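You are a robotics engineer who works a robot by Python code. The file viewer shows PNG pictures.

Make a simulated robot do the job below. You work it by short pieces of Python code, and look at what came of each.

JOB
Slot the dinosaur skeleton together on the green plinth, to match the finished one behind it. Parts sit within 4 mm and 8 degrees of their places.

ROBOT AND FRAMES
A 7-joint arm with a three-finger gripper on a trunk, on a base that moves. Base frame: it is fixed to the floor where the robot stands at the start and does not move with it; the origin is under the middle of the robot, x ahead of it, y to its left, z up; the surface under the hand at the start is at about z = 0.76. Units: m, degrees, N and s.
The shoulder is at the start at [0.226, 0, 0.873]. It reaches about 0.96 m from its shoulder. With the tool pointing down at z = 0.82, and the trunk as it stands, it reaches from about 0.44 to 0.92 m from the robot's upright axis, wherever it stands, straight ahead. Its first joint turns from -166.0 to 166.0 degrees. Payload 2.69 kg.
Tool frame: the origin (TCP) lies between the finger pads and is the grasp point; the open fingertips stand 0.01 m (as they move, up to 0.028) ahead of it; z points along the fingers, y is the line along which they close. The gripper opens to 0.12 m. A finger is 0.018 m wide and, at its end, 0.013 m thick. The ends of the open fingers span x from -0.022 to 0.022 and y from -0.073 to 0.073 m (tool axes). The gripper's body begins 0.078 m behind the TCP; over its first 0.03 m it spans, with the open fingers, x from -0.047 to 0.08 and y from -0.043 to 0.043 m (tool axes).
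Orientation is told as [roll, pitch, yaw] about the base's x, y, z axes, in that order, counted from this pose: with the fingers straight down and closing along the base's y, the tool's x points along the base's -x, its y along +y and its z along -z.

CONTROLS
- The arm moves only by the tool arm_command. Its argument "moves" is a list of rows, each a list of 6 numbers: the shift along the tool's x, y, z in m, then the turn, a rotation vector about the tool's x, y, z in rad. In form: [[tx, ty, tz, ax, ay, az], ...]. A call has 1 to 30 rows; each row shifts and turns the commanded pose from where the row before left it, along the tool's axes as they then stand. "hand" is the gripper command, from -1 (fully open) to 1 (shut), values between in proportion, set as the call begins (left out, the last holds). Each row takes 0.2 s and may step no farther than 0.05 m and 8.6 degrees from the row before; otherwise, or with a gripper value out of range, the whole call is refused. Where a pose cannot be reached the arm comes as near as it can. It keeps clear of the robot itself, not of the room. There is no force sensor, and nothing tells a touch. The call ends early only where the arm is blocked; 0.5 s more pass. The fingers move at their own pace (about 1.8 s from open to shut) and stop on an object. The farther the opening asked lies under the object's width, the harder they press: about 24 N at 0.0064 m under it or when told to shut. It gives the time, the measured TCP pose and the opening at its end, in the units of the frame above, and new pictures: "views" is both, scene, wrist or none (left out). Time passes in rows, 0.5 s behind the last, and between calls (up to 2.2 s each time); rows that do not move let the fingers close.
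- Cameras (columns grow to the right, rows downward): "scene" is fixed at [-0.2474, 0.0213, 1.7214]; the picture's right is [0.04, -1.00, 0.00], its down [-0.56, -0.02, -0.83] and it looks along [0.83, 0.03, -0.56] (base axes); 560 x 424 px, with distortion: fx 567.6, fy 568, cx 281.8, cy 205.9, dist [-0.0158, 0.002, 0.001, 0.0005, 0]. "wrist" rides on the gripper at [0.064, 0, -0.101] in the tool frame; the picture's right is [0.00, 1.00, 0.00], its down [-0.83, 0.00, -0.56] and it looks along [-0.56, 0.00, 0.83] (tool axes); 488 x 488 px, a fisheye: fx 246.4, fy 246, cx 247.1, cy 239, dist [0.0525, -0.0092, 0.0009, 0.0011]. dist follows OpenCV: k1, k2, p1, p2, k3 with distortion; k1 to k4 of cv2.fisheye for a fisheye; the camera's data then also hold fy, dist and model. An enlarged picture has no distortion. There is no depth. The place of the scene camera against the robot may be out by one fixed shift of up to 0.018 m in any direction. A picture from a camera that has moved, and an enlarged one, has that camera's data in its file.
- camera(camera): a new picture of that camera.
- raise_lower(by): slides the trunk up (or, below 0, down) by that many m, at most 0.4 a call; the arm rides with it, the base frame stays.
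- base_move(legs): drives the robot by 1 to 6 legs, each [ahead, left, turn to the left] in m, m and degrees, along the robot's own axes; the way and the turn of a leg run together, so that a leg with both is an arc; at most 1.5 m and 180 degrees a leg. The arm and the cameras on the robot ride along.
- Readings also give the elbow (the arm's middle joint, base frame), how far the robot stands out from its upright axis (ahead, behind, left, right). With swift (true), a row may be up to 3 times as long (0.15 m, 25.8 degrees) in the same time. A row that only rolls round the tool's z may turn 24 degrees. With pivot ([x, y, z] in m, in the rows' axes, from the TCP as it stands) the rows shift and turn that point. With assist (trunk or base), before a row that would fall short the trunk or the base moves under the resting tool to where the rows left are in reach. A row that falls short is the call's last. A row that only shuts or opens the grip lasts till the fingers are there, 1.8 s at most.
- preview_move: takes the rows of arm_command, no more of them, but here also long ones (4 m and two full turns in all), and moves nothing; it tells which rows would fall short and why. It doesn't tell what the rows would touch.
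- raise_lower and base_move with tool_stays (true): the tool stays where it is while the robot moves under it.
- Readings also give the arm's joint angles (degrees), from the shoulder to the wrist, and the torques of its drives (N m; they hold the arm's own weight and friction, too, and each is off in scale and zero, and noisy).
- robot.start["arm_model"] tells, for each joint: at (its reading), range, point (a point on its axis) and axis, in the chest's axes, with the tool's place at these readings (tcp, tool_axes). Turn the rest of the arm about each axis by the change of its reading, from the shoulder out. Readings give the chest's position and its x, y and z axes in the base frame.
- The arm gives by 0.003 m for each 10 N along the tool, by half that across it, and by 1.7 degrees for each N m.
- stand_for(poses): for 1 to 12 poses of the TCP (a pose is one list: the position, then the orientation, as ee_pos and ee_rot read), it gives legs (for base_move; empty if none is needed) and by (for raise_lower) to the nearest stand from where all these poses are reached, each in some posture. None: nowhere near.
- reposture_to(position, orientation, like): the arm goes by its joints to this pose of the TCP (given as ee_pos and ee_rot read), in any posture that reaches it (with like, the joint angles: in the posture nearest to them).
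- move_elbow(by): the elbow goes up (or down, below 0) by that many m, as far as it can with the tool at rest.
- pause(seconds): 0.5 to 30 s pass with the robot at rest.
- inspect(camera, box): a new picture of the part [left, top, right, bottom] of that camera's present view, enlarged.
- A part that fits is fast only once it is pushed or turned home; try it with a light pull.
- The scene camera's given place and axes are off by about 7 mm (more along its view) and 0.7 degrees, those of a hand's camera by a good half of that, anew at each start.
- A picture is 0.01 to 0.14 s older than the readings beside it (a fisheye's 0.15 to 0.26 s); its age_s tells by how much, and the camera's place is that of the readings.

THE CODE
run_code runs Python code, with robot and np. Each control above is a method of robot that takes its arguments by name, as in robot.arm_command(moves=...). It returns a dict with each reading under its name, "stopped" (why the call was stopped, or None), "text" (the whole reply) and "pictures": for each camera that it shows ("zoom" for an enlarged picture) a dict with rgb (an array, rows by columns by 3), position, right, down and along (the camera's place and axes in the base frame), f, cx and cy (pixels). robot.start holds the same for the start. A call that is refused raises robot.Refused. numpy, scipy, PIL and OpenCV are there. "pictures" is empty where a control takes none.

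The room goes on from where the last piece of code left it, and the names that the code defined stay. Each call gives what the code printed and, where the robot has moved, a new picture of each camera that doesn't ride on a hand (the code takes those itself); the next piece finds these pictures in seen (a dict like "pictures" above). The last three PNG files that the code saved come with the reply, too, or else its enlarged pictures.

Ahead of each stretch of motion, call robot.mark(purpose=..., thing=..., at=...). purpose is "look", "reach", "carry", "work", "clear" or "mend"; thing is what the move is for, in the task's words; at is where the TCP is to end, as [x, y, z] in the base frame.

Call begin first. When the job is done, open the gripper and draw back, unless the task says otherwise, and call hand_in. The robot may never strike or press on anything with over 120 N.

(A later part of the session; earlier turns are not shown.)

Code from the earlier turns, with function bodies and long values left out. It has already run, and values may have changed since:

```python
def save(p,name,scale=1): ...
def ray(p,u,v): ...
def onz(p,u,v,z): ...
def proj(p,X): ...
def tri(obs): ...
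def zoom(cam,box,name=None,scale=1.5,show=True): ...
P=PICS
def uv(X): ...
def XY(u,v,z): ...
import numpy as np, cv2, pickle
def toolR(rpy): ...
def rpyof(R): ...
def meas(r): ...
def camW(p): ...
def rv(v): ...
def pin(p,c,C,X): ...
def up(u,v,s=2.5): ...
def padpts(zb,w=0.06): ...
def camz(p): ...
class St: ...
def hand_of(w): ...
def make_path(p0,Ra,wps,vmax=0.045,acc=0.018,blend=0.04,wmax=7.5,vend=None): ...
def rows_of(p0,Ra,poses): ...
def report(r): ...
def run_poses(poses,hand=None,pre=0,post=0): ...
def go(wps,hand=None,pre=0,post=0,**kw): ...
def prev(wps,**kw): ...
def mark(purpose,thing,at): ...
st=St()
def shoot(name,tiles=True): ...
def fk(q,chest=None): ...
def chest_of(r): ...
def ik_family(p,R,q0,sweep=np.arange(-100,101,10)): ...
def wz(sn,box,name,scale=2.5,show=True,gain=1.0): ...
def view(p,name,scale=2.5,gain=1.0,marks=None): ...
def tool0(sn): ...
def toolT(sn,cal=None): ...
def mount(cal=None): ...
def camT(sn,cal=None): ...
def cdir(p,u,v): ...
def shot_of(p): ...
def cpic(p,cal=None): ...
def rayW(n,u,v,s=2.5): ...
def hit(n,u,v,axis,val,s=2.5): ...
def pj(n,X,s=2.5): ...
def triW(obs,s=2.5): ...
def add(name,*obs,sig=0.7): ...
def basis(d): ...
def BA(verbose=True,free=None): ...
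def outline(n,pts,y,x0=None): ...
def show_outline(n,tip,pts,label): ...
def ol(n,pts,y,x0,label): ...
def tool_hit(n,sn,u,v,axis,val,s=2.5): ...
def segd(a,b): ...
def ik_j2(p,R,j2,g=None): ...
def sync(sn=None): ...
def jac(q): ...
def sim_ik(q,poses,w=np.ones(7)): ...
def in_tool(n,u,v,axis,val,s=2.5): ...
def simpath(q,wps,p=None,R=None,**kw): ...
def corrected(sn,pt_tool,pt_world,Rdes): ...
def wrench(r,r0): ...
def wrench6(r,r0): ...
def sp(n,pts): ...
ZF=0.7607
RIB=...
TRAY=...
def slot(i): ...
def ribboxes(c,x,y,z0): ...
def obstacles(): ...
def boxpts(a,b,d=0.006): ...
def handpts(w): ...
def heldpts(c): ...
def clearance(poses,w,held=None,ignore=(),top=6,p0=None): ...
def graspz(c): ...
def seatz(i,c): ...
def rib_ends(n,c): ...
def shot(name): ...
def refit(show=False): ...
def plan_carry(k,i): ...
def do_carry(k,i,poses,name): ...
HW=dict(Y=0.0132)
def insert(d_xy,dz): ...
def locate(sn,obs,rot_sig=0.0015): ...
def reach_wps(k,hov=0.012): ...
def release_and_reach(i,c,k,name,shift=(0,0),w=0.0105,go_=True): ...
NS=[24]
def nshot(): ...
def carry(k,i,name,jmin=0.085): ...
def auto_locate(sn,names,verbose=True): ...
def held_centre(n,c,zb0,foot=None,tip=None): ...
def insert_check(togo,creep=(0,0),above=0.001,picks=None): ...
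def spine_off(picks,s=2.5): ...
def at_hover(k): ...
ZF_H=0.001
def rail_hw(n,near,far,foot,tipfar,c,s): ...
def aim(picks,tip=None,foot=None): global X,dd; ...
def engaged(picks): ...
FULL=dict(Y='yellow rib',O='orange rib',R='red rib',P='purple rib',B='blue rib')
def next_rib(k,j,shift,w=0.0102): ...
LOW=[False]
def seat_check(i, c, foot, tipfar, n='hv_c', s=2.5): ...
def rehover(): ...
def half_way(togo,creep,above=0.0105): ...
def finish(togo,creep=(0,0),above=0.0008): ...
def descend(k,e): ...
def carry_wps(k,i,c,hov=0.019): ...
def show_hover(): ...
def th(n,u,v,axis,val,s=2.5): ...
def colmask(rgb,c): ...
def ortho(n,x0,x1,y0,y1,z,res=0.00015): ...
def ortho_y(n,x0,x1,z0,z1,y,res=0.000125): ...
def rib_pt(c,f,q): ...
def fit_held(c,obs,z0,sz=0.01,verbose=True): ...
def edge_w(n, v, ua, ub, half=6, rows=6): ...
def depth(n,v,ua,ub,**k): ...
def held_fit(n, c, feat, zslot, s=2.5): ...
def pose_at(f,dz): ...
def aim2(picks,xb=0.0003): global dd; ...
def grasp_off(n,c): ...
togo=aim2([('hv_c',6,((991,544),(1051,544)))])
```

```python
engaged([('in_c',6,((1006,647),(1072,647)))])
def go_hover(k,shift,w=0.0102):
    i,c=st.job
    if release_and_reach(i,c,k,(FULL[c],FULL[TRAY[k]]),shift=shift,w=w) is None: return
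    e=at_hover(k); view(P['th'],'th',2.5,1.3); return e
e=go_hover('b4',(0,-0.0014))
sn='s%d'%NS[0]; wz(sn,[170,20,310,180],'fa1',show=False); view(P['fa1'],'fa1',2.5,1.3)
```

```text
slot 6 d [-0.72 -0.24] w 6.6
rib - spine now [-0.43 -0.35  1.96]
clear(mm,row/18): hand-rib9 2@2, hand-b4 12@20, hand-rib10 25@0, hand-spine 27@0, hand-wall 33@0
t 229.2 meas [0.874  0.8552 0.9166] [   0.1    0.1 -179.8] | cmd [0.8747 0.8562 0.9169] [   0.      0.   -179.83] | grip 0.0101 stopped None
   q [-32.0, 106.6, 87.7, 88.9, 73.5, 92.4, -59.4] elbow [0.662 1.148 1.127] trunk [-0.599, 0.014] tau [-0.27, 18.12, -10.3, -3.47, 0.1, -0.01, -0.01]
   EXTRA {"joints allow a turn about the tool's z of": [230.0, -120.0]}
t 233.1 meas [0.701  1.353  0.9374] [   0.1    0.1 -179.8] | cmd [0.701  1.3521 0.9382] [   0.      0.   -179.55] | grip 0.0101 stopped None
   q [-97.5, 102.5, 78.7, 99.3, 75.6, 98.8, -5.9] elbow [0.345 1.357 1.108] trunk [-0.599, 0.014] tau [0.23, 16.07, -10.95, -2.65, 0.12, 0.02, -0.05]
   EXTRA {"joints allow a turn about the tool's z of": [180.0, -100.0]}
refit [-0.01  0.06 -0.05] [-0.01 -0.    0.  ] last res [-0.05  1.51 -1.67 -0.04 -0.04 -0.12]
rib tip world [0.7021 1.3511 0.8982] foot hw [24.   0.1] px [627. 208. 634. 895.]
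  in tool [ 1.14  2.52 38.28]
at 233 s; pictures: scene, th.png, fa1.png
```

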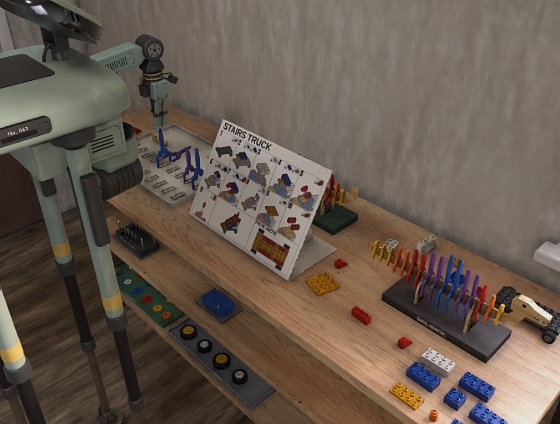

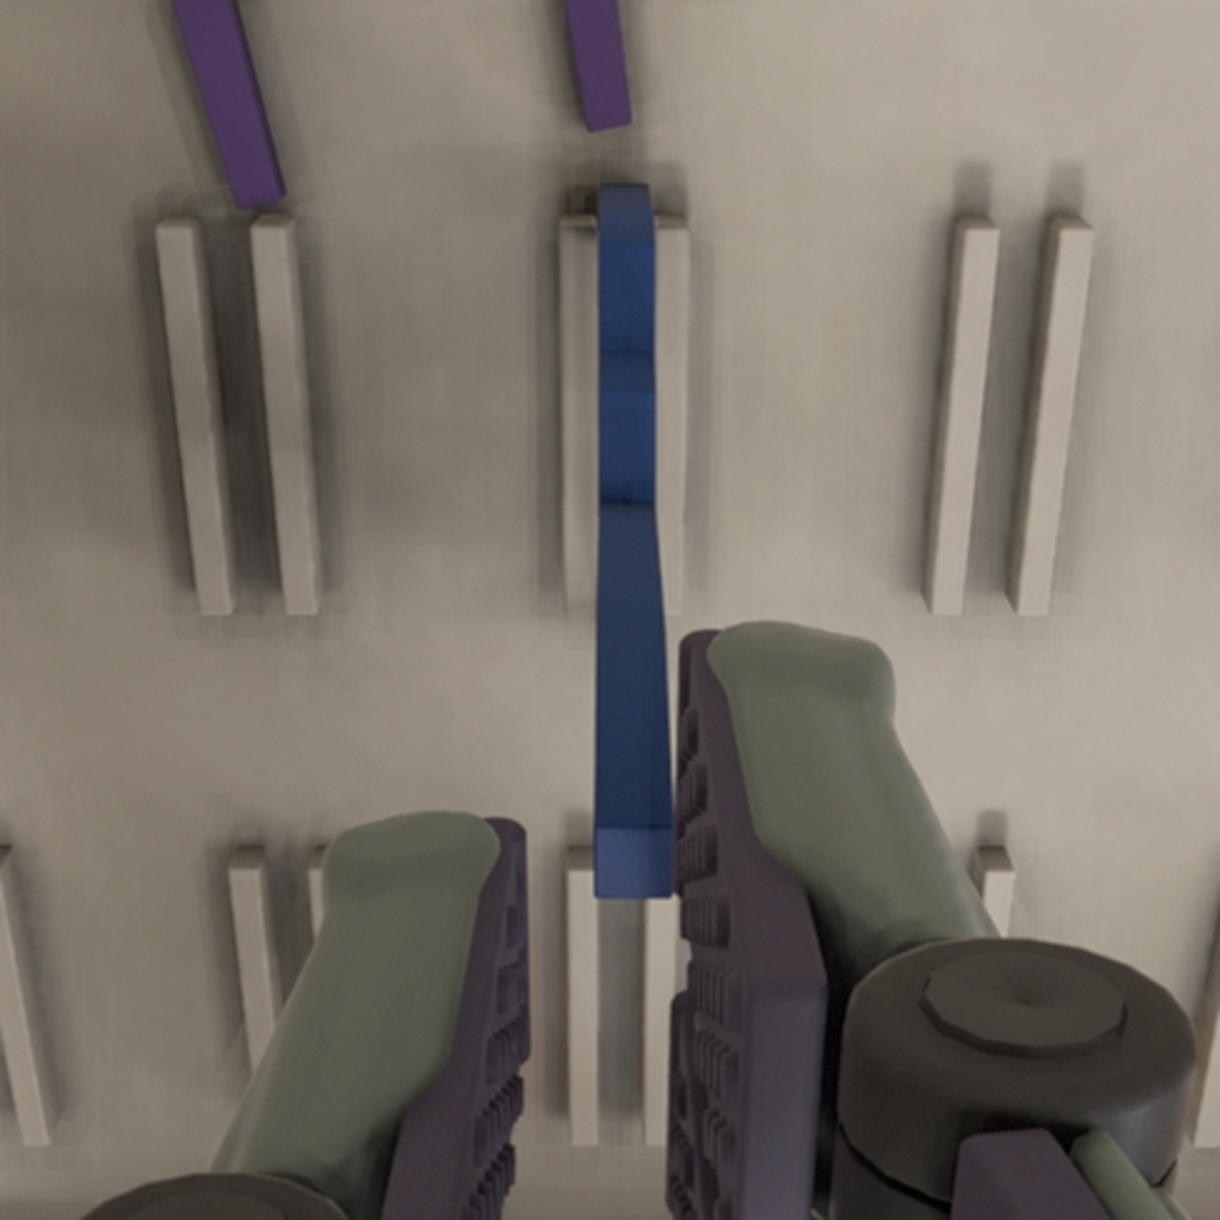

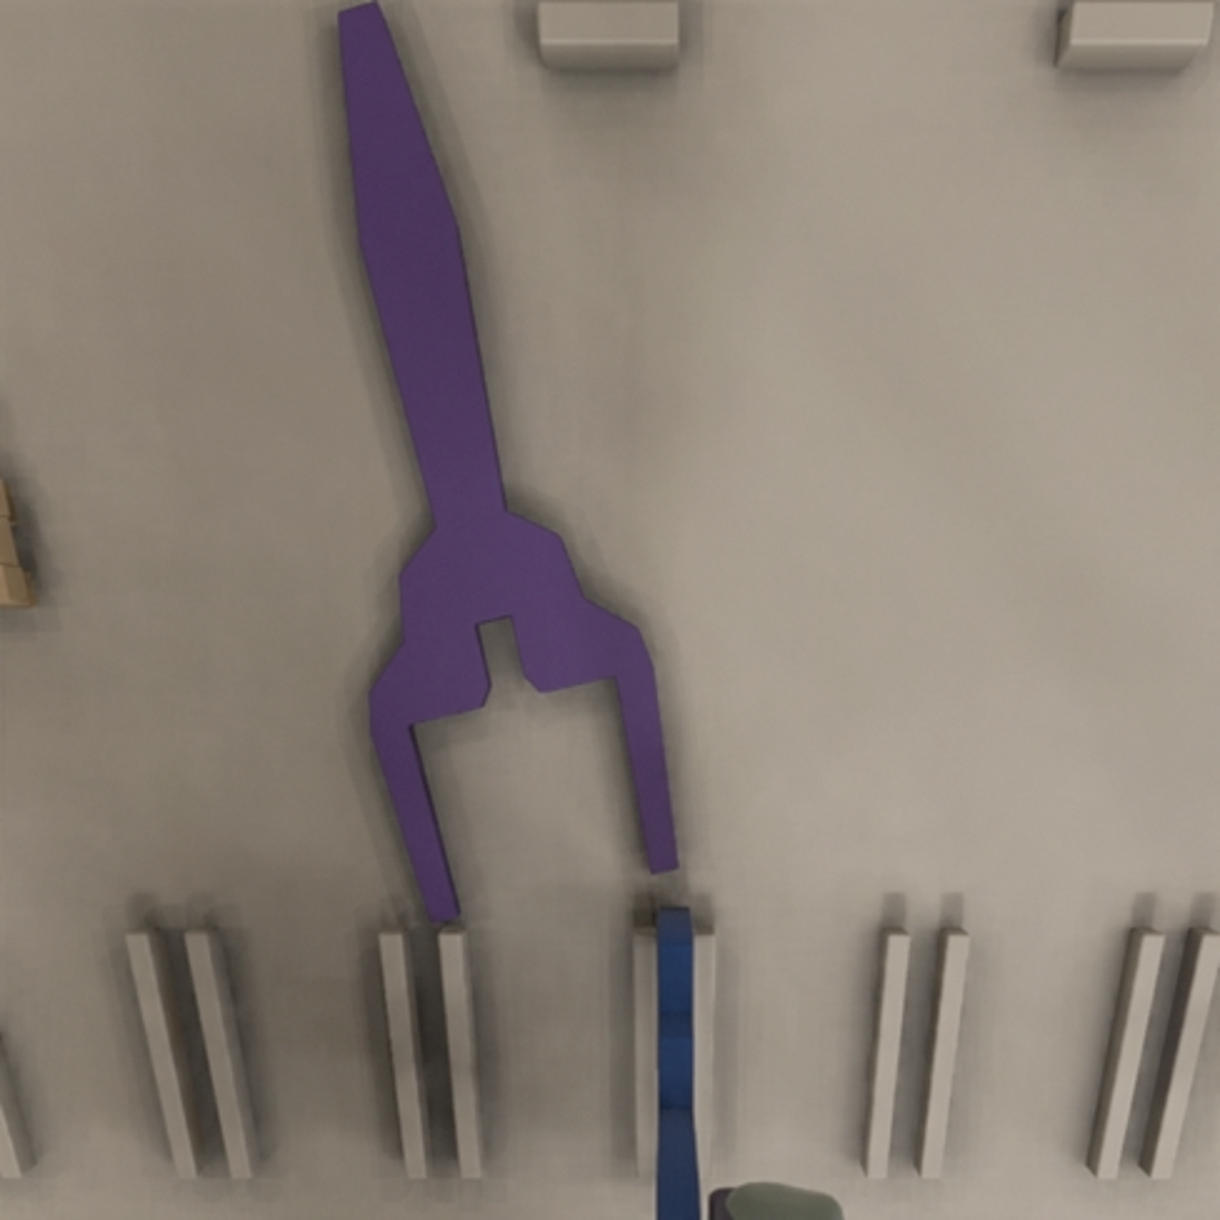

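```python
sn='s%d'%NS[0]; FS=sn
wz(sn,[90,10,260,180],'sk1',show=False); wz(sn,[130,0,400,200],'tw1',show=False)
FP=dict(tipL=(338,12),tipR=(375,2),wideL=(360,243),wideR=(456,225),neckL=(436,526),neckR=(504,511),slotL=(476,625),slotR=(512,616),footL=(430,921),footR=(678,868),kneeL=(369,692),kneeR=(638,628))
FW={k:hit('fa1',*v,2,ZF+0.006) for k,v in FP.items()}
for k,v in FW.items(): print(k,v.round(4))
def descend(k,e,off=0.0):
    c=TRAY[k]; t,R=toolT('s%d'%NS[0]); dxy=R@np.array([e[0]-off,e[1],0]); dz=graspz(c)-t[2]
    p=st.p+[dxy[0],dxy[1],dz]
    r=go([((p[0],p[1],st.p[2]-0.008),None,0.005),(p,None)],hand=hand_of(0.019),acc=0.012,vend=[0.002,0.008,0.016])
    sn=nshot(); wz(sn,[180,120,320,270],'gr',show=False); tip,e=grasp_off('gr',c)
    refit(True); st.zb=0.5*(toolT(sn)[0][2]+st.p[2])-ZF-ZF_H; print('zb',st.zb); return e
e=descend('b4',e,off=-0.003)
if abs(e[1])<0.002 and -0.006<e[0]<0.001 and carry('b4',7,'blue rib'): show_hover()
view(P['gr'],'gr',2.5,1.3)
```

```text
tipL [0.8436 1.4004 0.7667]
tipR [0.8446 1.395  0.7667]
wideL [0.8202 1.4002 0.7667]
wideR [0.8223 1.3855 0.7667]
neckL [0.7866 1.3919 0.7667]
neckR [0.7886 1.3804 0.7667]
slotL [0.7732 1.3862 0.7667]
slotR [0.7745 1.3799 0.7667]
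footL [0.7267 1.3986 0.7667]
footR [0.7361 1.3509 0.7667]
kneeL [0.7635 1.4058 0.7667]
kneeR [0.773  1.3583 0.7667]
t 234.5 meas [0.7041 1.3494 0.8894] [   0.1    0.1 -179.8] | cmd [0.7051 1.3497 0.8899] [   0.01    0.   -179.55] | grip 0.019 stopped None
   q [-97.4, 99.3, 82.6, 101.9, 79.3, 95.1, -7.3] elbow [0.345 1.362 1.086] trunk [-0.599, 0.014] tau [-0.7, 15.75, -10.67, -1.95, 0.16, -0.1, 0.0]
   EXTRA {"joints allow a turn about the tool's z of": [180.0, -160.0]}
rib tip world [0.6992 1.3509 0.8982] foot hw [24.7  0.5] px [ 569.  218.  553. 1160.]
  in tool [-5.55 -1.41 -8.54]
refit [-0.01 -0.   -0.01] [-0. -0.  0.] last res [-0.3  -0.14 -0.19 -0.02 -0.05 -0.13]
zb 0.12806643302633824
clear(mm,row/24): part-spine 0@20, part-fallen 0@0, hand-rib8 3@23, part-rib8 10@18, hand-rib9 25@23, part-rib9 30@18
n 22 end q [-29. 114.  91.  87.  66.  90. -59.] j2 range 100.0 122.0 j6 max 108.0 card min 0.151 at 21
t 240.3 meas [0.8691 0.8362 0.9559] [   0.2    0.1 -179.9] | cmd [0.8703 0.8365 0.9483] [   0.      0.   -179.83] | grip 0.0064 stopped None
   q [-29.5, 112.3, 88.5, 86.2, 67.8, 92.7, -59.2] elbow [0.657 1.129 1.162] trunk [-0.599, 0.014] tau [-1.29, 11.14, -3.5, -2.72, 0.64, -0.24, -0.01]
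   EXTRA {"joints allow a turn about the tool's z of": [230.0, -110.0]}
s75 n [43 22 26 28] d [-1.26 -0.13  1.01] [ 0.   -0.01  0.03] rms 0.36 -> [0.8686 0.8368 0.9573] [   0.2     0.09 -179.74]
err [-1.7105  0.2673  9.0162]
at 240 s; pictures: scene, hv_w.png, hv_c.png, gr.png
```

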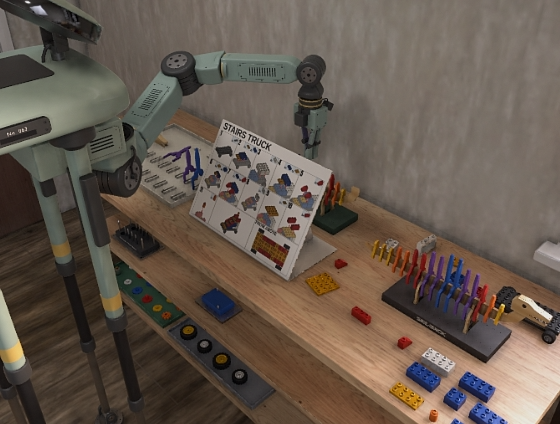

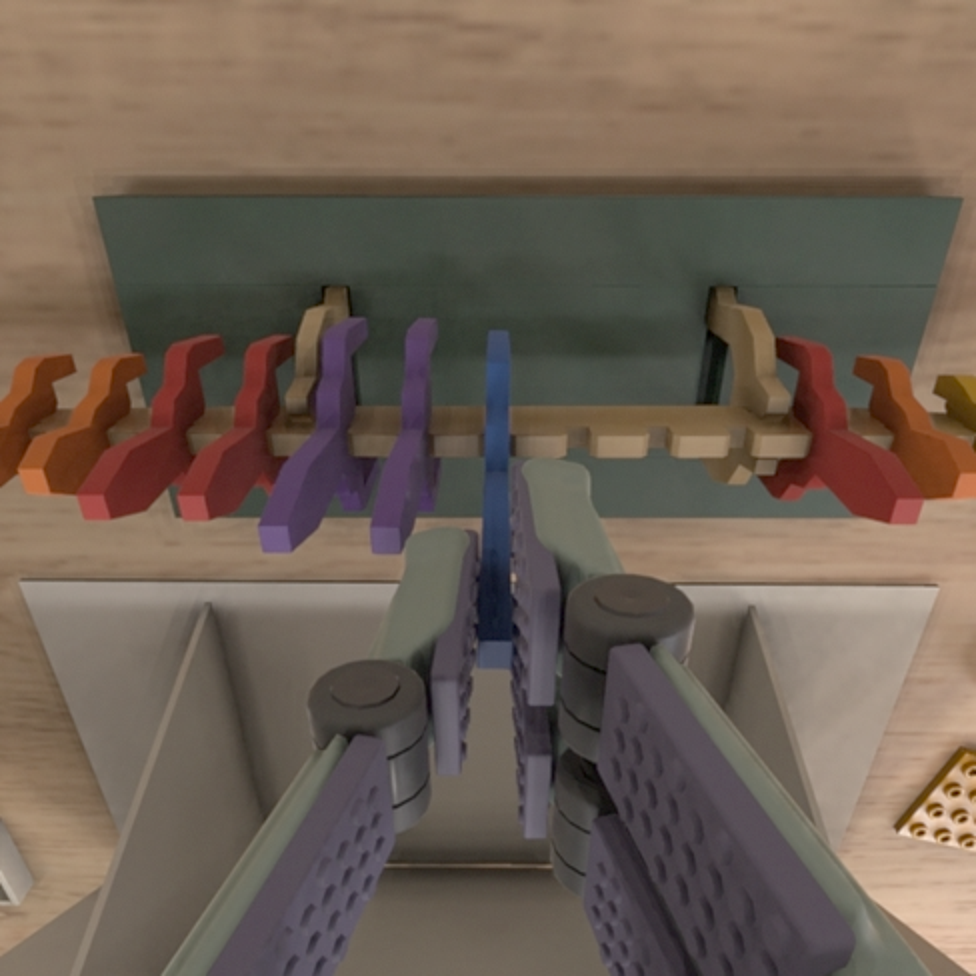

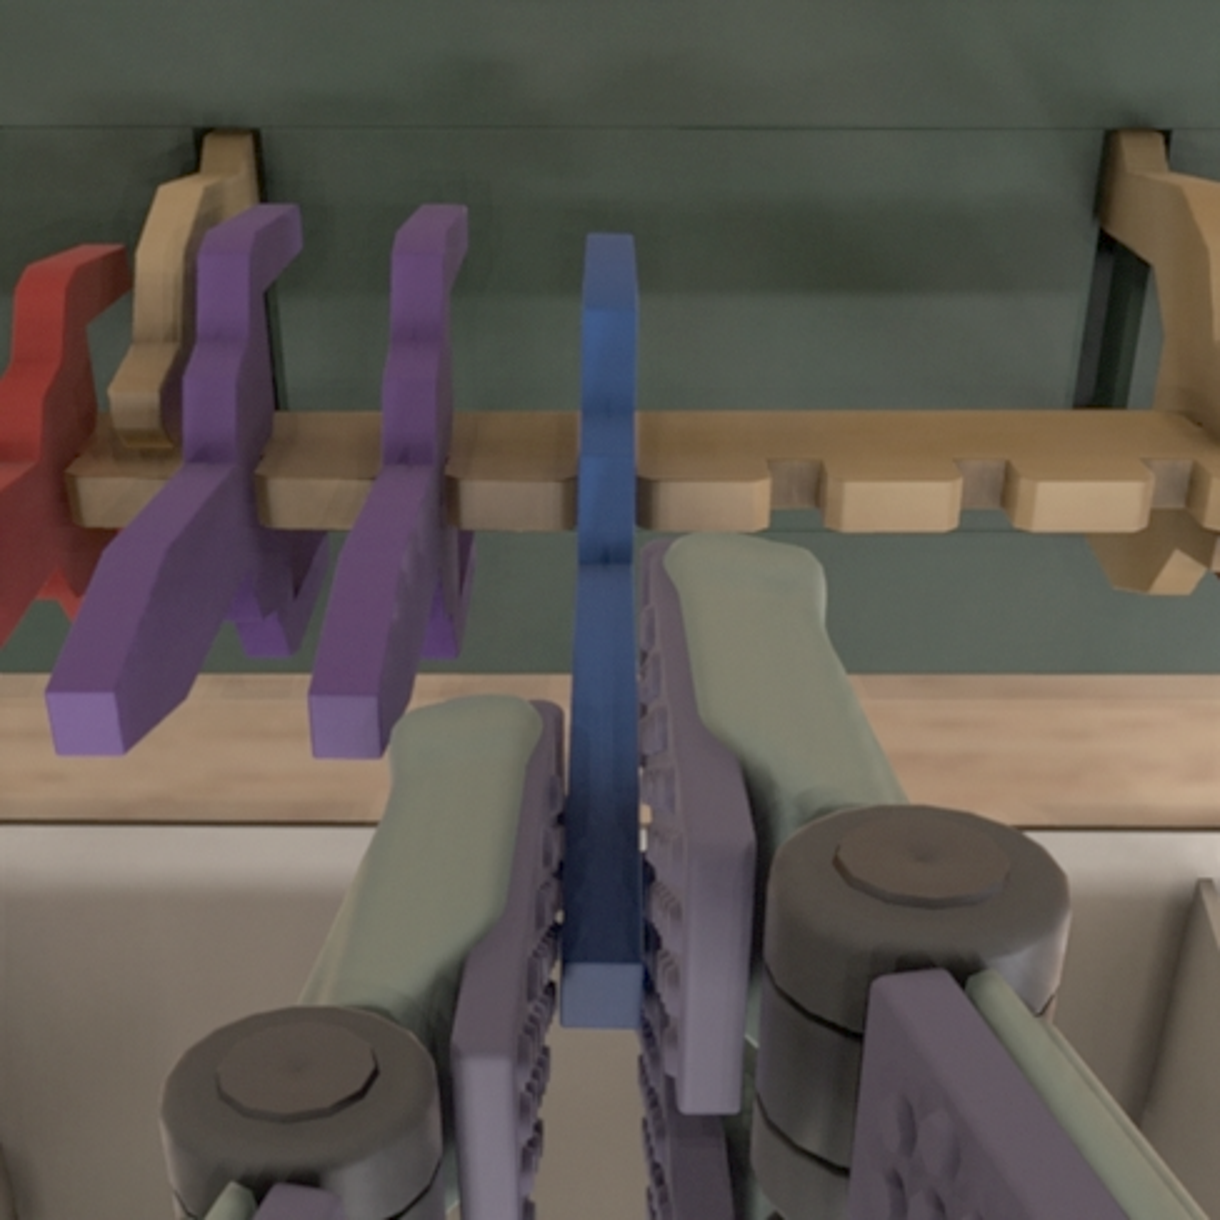

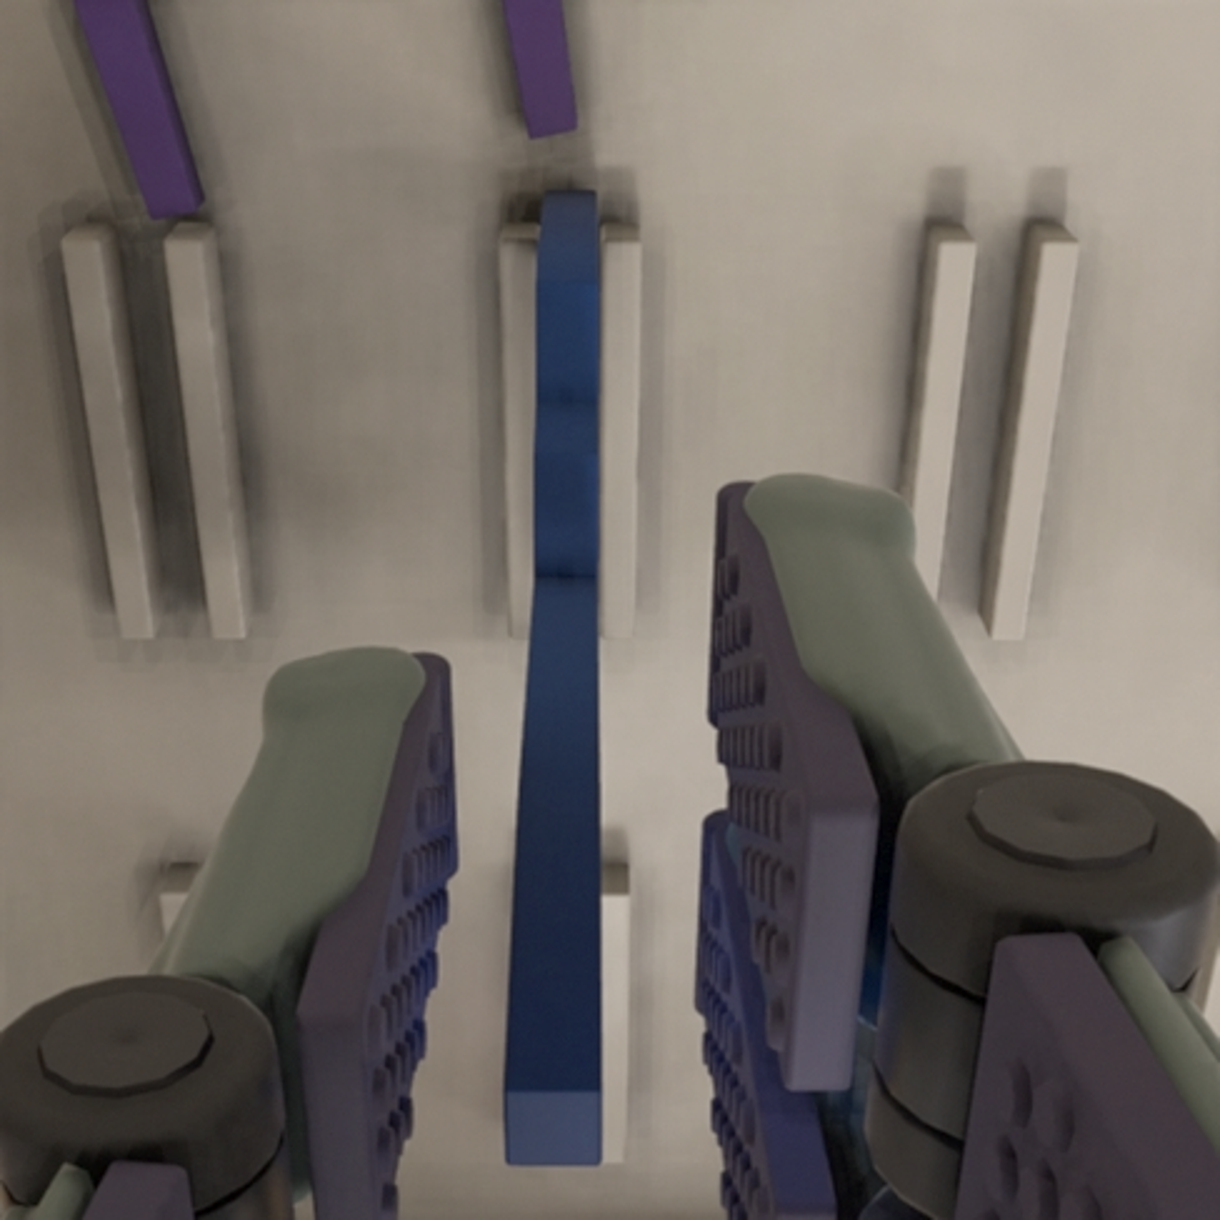

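```python
rs=[e[2] for e in st.log if e[2].get('hover')]; print('force vs last hover',wrench(st.r,rs[-2]).round(1))
print(held_fit('gr','B',{'foot':(569,191),'notch':(567,402),'neck':(566,577),'tipn':(553,1091),'tipf':(553,1165)},st.zb-0.0494))
fe={'foot':(610,234),'notch':(608,417),'neck':(605,564),'tipn':(602,965),'tipf':(602,1027)}
for zs in (0.088,0.091,0.094,0.097): held_fit('hv_c','B',fe,zs)
dd=spine_off([('hv_c',6,((767,459),(822,459))),('hv_c',5,((954,459),(1008,459)))])
seat_check(8,'P',(444,206),(346,758)); seat_check(9,'P',(279,205),(89,755))
t,R=toolT('s75'); print(t,st.p)
sn='s%d'%NS[0]; wz(sn,[215,130,280,200],'cl1',gain=1.6,show=False); view(P['cl1'],'cl1',2.5,1.8)
r=robot.inspect(camera='scene',box=[290,115,350,200]); P['sp3']=r['pictures']['zoom']; view(P['sp3'],'sp3',2,1.5)
```

```text
force vs last hover [-3.1 -1.5 16.3]
held: x -5.25 y -1.61 turn 0.09 [ 0.31 -0.39 -0.12  0.33 -0.14]
(array([-0.0052, -0.0016,  0.0787]), np.float64(0.0016481187315139862))
held: x -2.86 y 0.29 turn 1.49 [ 0.8  -1.09 -0.22  0.14  0.37]
held: x -3.78 y 0.27 turn 0.82 [ 0.68 -0.93 -0.18  0.2   0.23]
held: x -4.69 y 0.26 turn 0.14 [ 0.55 -0.76 -0.13  0.26  0.09]
held: x -5.60 y 0.25 turn -0.54 [ 0.42 -0.59 -0.09  0.31 -0.06]
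slot 6 d [ 0.14 -0.37] w 6.5
slot 5 d [ 0.27 -0.25] w 6.3
rib 8 foot [-1.  -0.6] tip [ 1.6 -0.2] (if seated)
rib 9 foot [-1.  -0.5] tip [ 1.5 -0.2] (if seated)
[0.8686 0.8368 0.9573] [0.8703 0.8365 0.9483]
at 240 s; pictures: cl1.png, sp3.png
```

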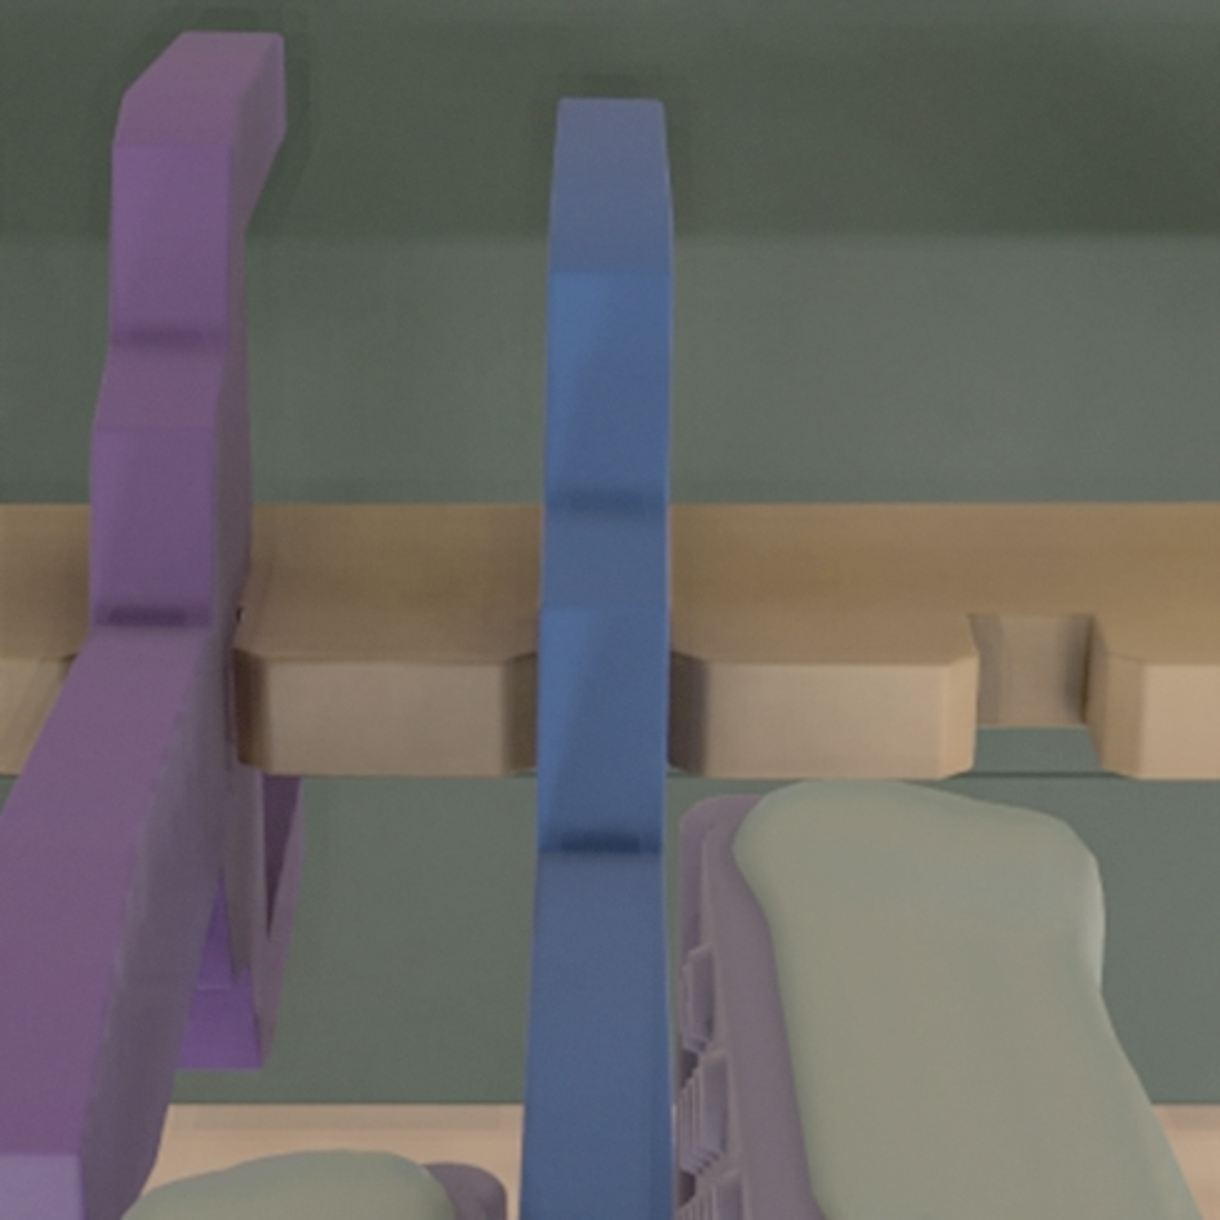

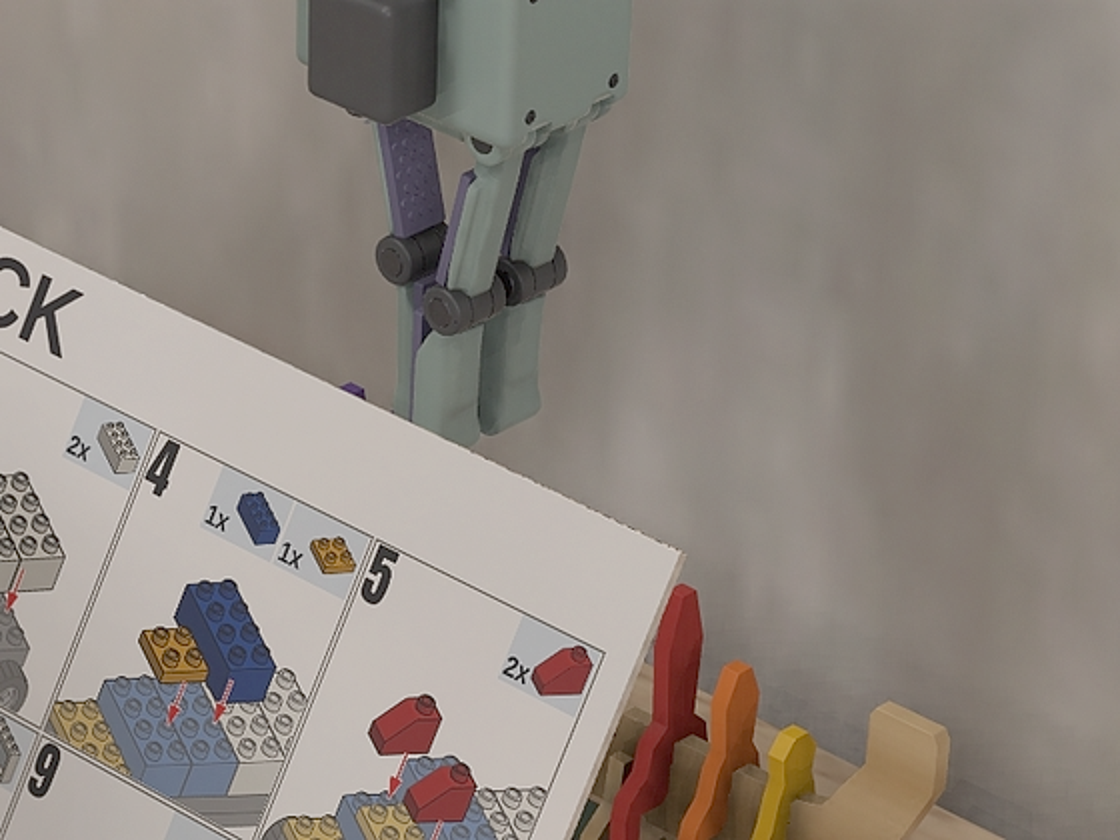

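```python
st.log[-1][2]['contact']=True
X=np.array([-0.005,0.00025,0.0948])
mark('mend','blue rib',(0.8745,0.8362,0.9600))
p=st.p; r0=st.r
r=run_poses([(np.array([p[0],p[1],0.955]),st.R),(np.array([p[0]+0.0005,p[1],0.9600]),st.R),(np.array([0.8735,0.8360,0.9602]),st.R),(np.array([0.8744,0.8360,0.9600]),st.R)],post=1)
print('force vs last hover',wrench(r,rs[-2]).round(1)); rehover()
```

```text
t 241.5 meas [0.873  0.8356 0.9613] [   0.1    0.1 -179.9] | cmd [0.8744 0.836  0.96  ] [   0.      0.   -179.83] | grip 0.0064 stopped None
   q [-28.8, 112.6, 88.6, 84.7, 67.7, 93.3, -58.6] elbow [0.659 1.123 1.162] trunk [-0.599, 0.014] tau [-0.76, 18.11, -10.25, -4.13, 0.16, -0.14, -0.02]
   EXTRA {"joints allow a turn about the tool's z of": [230.0, -120.0]}
force vs last hover [-0.4 -1.3 -2. ]
s76 n [36 27 27 45] d [-0.77 -0.3  -2.35] [ 0.01 -0.03  0.02] rms 0.27 -> [0.8734 0.8364 0.9586] [   0.04    0.08 -179.7 ]
err [-0.9998  0.375  -1.382 ]
at 242 s; pictures: scene, hv_c.png
```

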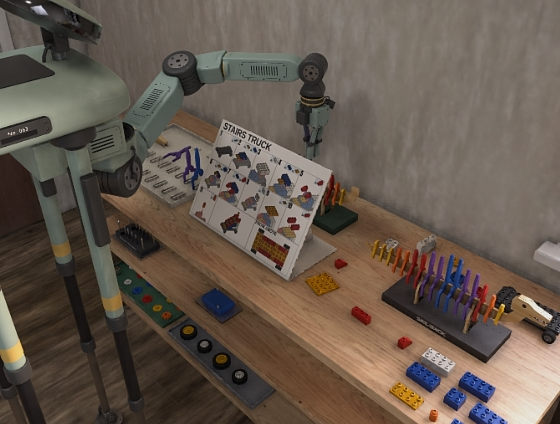

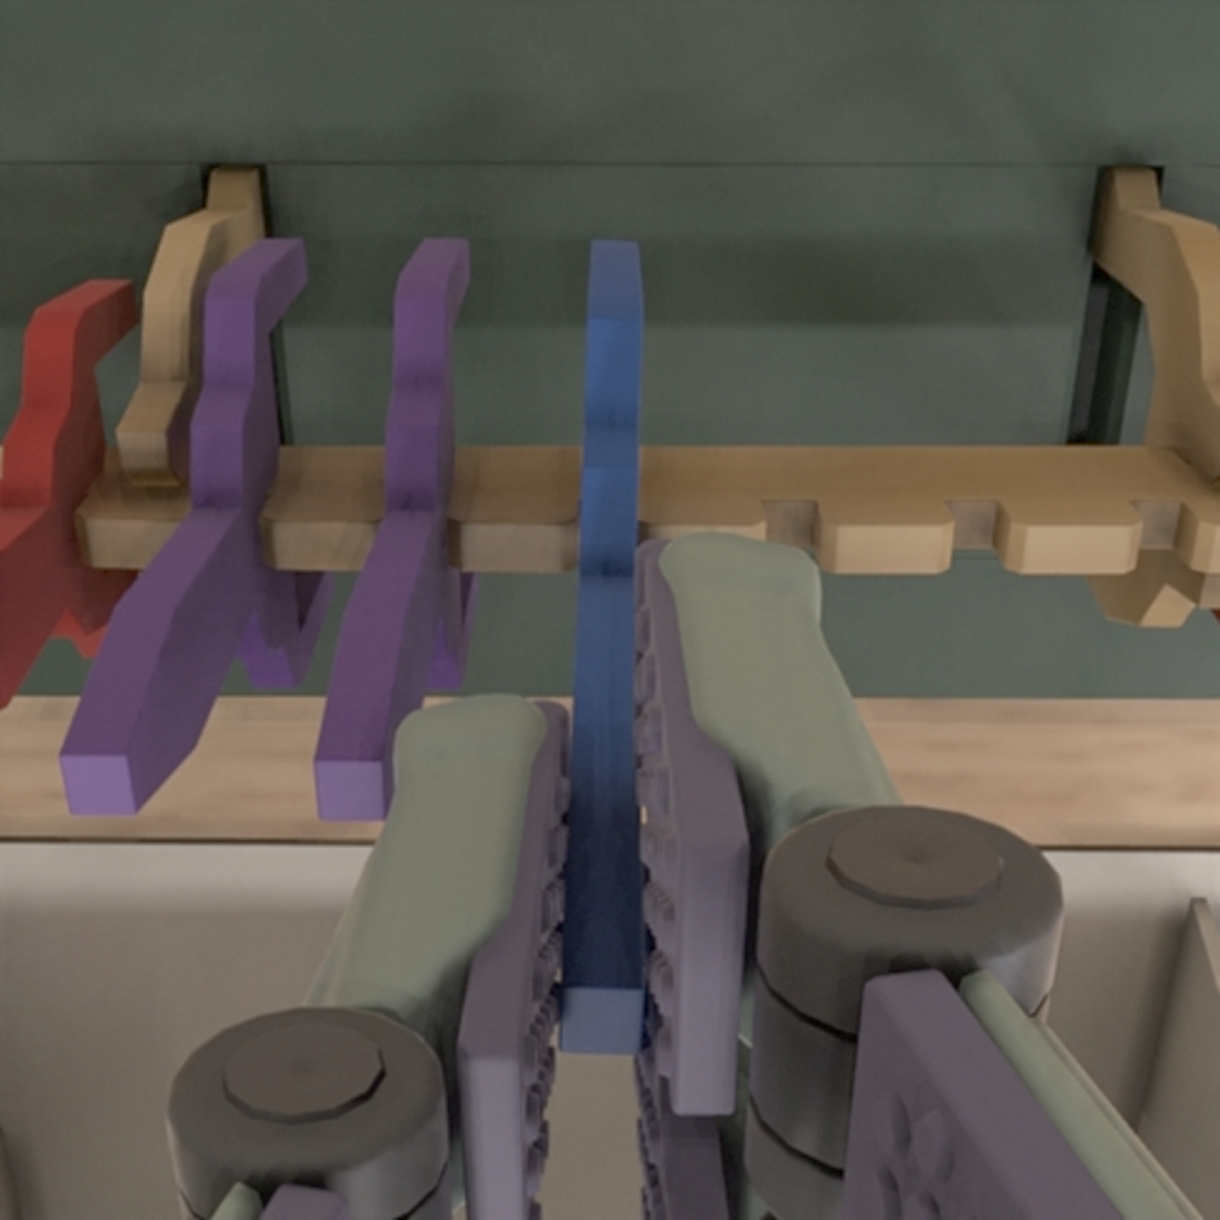

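```python
fe={'foot':(615,241),'notch':(611,426),'neck':(607,575),'tipn':(603,988),'tipf':(602,1052)}
for zs in (0.088,0.090,0.092,0.094,0.096): held_fit('hv_c','B',fe,zs)
dd=spine_off([('hv_c',6,((763,501),(818,501))),('hv_c',5,((946,501),(1001,501)))])
seat_check(8,'P',(446,239),(352,820)); seat_check(9,'P',(283,239),(103,814))
t,R=toolT('s76'); print(t,st.p)
sn='s%d'%NS[0]; wz(sn,[215,130,280,200],'cl1',gain=1.6,show=False); view(P['cl1'],'cl1',2.5,1.8)
```

```text
held: x -3.95 y 0.65 turn 0.95 [ 0.64 -0.9  -0.14  0.23  0.17]
held: x -4.58 y 0.64 turn 0.48 [ 0.55 -0.78 -0.11  0.27  0.07]
held: x -5.20 y 0.64 turn 0.02 [ 0.46 -0.66 -0.08  0.31 -0.03]
held: x -5.82 y 0.64 turn -0.45 [ 0.37 -0.54 -0.04  0.35 -0.14]
held: x -6.44 y 0.63 turn -0.93 [ 0.28 -0.43 -0.01  0.39 -0.24]
slot 6 d [-0.39 -0.46] w 6.6
slot 5 d [-0.22 -0.34] w 6.6
rib 8 foot [-0.5 -0.5] tip [-0.2 -0.3] (if seated)
rib 9 foot [-0.7 -0.4] tip [-0.  -0.4] (if seated)
[0.8734 0.8364 0.9586] [0.8744 0.836  0.96  ]
at 242 s; pictures: cl1.png
```

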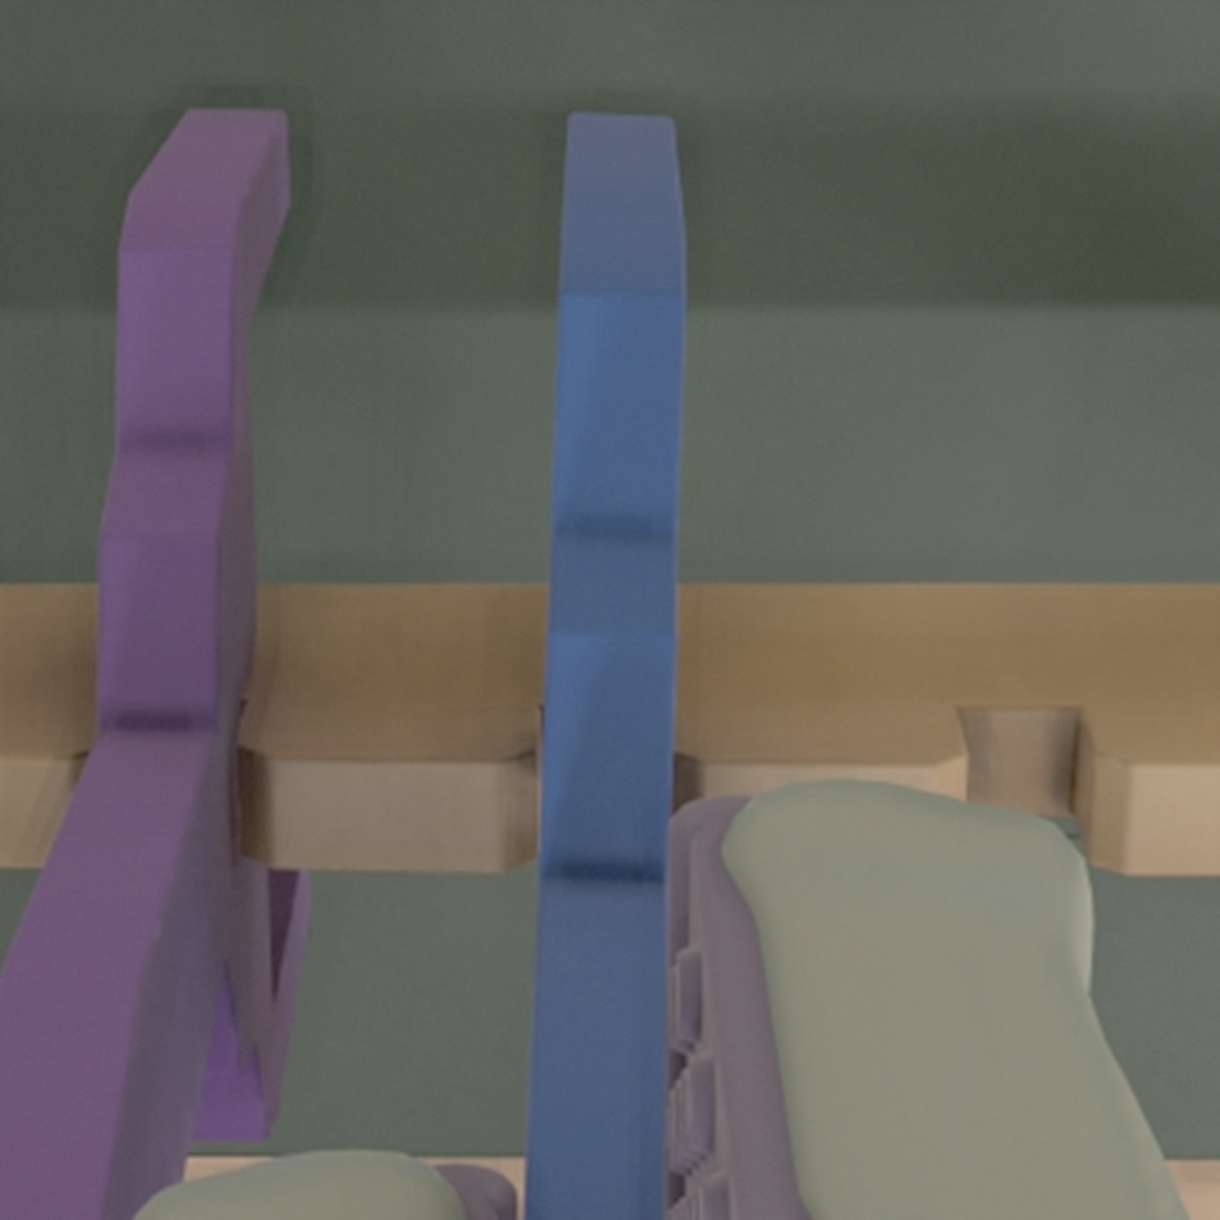

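```python
X,al=held_fit('hv_c','B',fe,0.092)
togo=aim2([('hv_c',6,((763,501),(818,501))),('hv_c',5,((946,501),(1001,501)))])
mark('carry','blue rib',st.p+togo)
finish(togo,creep=(0.0004,0.0002),above=-0.0005)
```

```text
held: x -5.20 y 0.64 turn 0.02 [ 0.46 -0.66 -0.08  0.31 -0.03]
slot 6 d [-0.39 -0.46] w 6.6
slot 5 d [-0.22 -0.34] w 6.6
to go [  1.33   0.46 -15.41] hover err [-1.    0.37 -1.38]
t 242.8 meas [0.8737 0.836  0.9444] [   0.1    0.1 -179.9] | cmd [0.8753 0.8363 0.9441] [   0.      0.   -179.83] | grip 0.0064 stopped None
   q [-29.1, 111.6, 89.5, 85.8, 68.6, 91.9, -59.0] elbow [0.662 1.129 1.157] trunk [-0.599, 0.014] tau [0.36, 17.29, -10.39, -4.24, -0.02, 0.16, 0.06]
   EXTRA {"joints allow a turn about the tool's z of": [230.0, -120.0]}
force [-0.   1.6  1.2]
s77 n [30 16 27 39] d [-0.48  0.48 -1.85] [ 0.03 -0.03  0.02] rms 0.23 -> [0.8742 0.8363 0.9433] [   0.03    0.13 -179.72]
rib against the slot as it stood (mm) [-0.46 -0.52  0.04] cmd err [-1.14  0.03 -0.84]
at 243 s; pictures: scene, in_c.png
```

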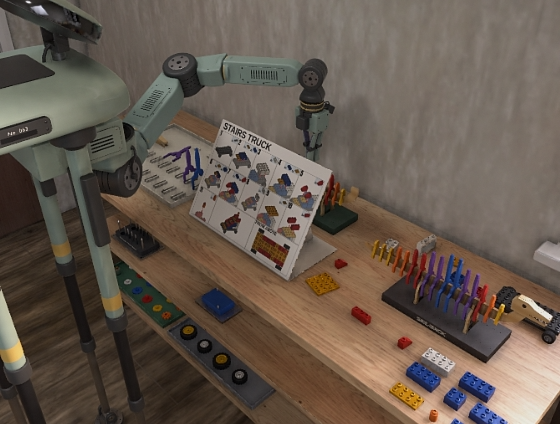

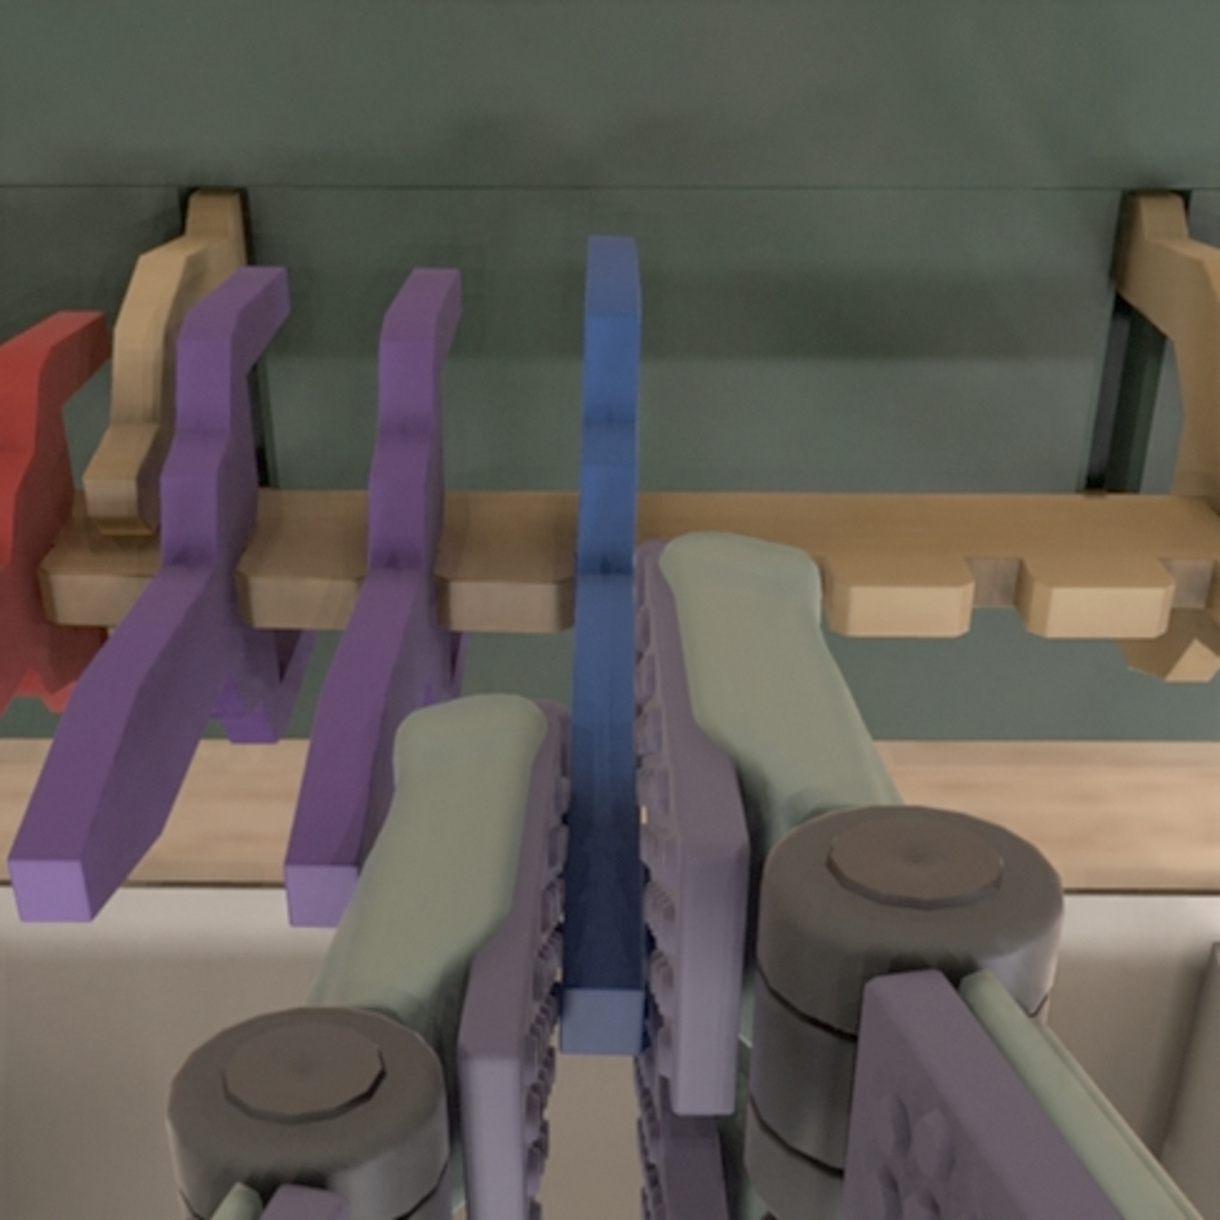

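```python
engaged([('in_c',5,((964,558),(1024,558)))])
def do_carry(k,i,poses,name):
    c=TRAY[k]; s=slot(i); mark('carry',name,(s[0],s[1],seatz(i,c)))
    r=run_poses([],hand=1.0,pre=1); st.log[-1][2]['contact']=True
    assert 0.004<r['grip_width']<0.0075, r['grip_width']
    r=run_poses(poses,post=1); del TRAY[k]; return r
e=go_hover('b1',(0,-0.001))
```

```text
slot 5 d [-1.01 -0.23] w 6.8
rib - spine now [-0.06 -0.7   0.04]
clear(mm,row/16): hand-rib8 2@0, hand-b1 12@18, hand-rib9 24@0, hand-b0 28@15, hand-wall 33@0
t 243.7 meas [0.8749 0.8349 0.945 ] [   0.1    0.1 -179.9] | cmd [0.8753 0.8353 0.9441] [   0.      0.   -179.83] | grip 0.01 stopped None
   q [-28.9, 111.6, 89.6, 85.6, 68.6, 92.0, -59.0] elbow [0.661 1.127 1.156] trunk [-0.599, 0.014] tau [-0.11, 17.22, -10.02, -4.43, 0.16, 0.12, 0.04]
   EXTRA {"joints allow a turn about the tool's z of": [230.0, -120.0]}
t 247.4 meas [0.702  1.2069 0.917 ] [   0.1    0.1 -179.9] | cmd [0.7021 1.205  0.9162] [   0.      0.   -179.55] | grip 0.01 stopped None
   q [-92.5, 102.5, 76.7, 118.3, 72.8, 95.3, -29.8] elbow [0.375 1.355 1.109] trunk [-0.599, 0.014] tau [-0.69, 13.01, -10.48, -2.95, 0.09, -0.02, 0.1]
   EXTRA {"joints allow a turn about the tool's z of": [200.0, -80.0]}
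refit [-0.01  0.05  0.01] [-0. -0. -0.] last res [ 0.78  1.69  0.79 -0.03 -0.08 -0.12]
rib tip world [0.7016 1.2051 0.8762] foot hw [20.7  0.2] px [619. 288. 622. 910.]
  in tool [-1.35  1.62 40.81]
at 247 s; pictures: scene, th.png
```

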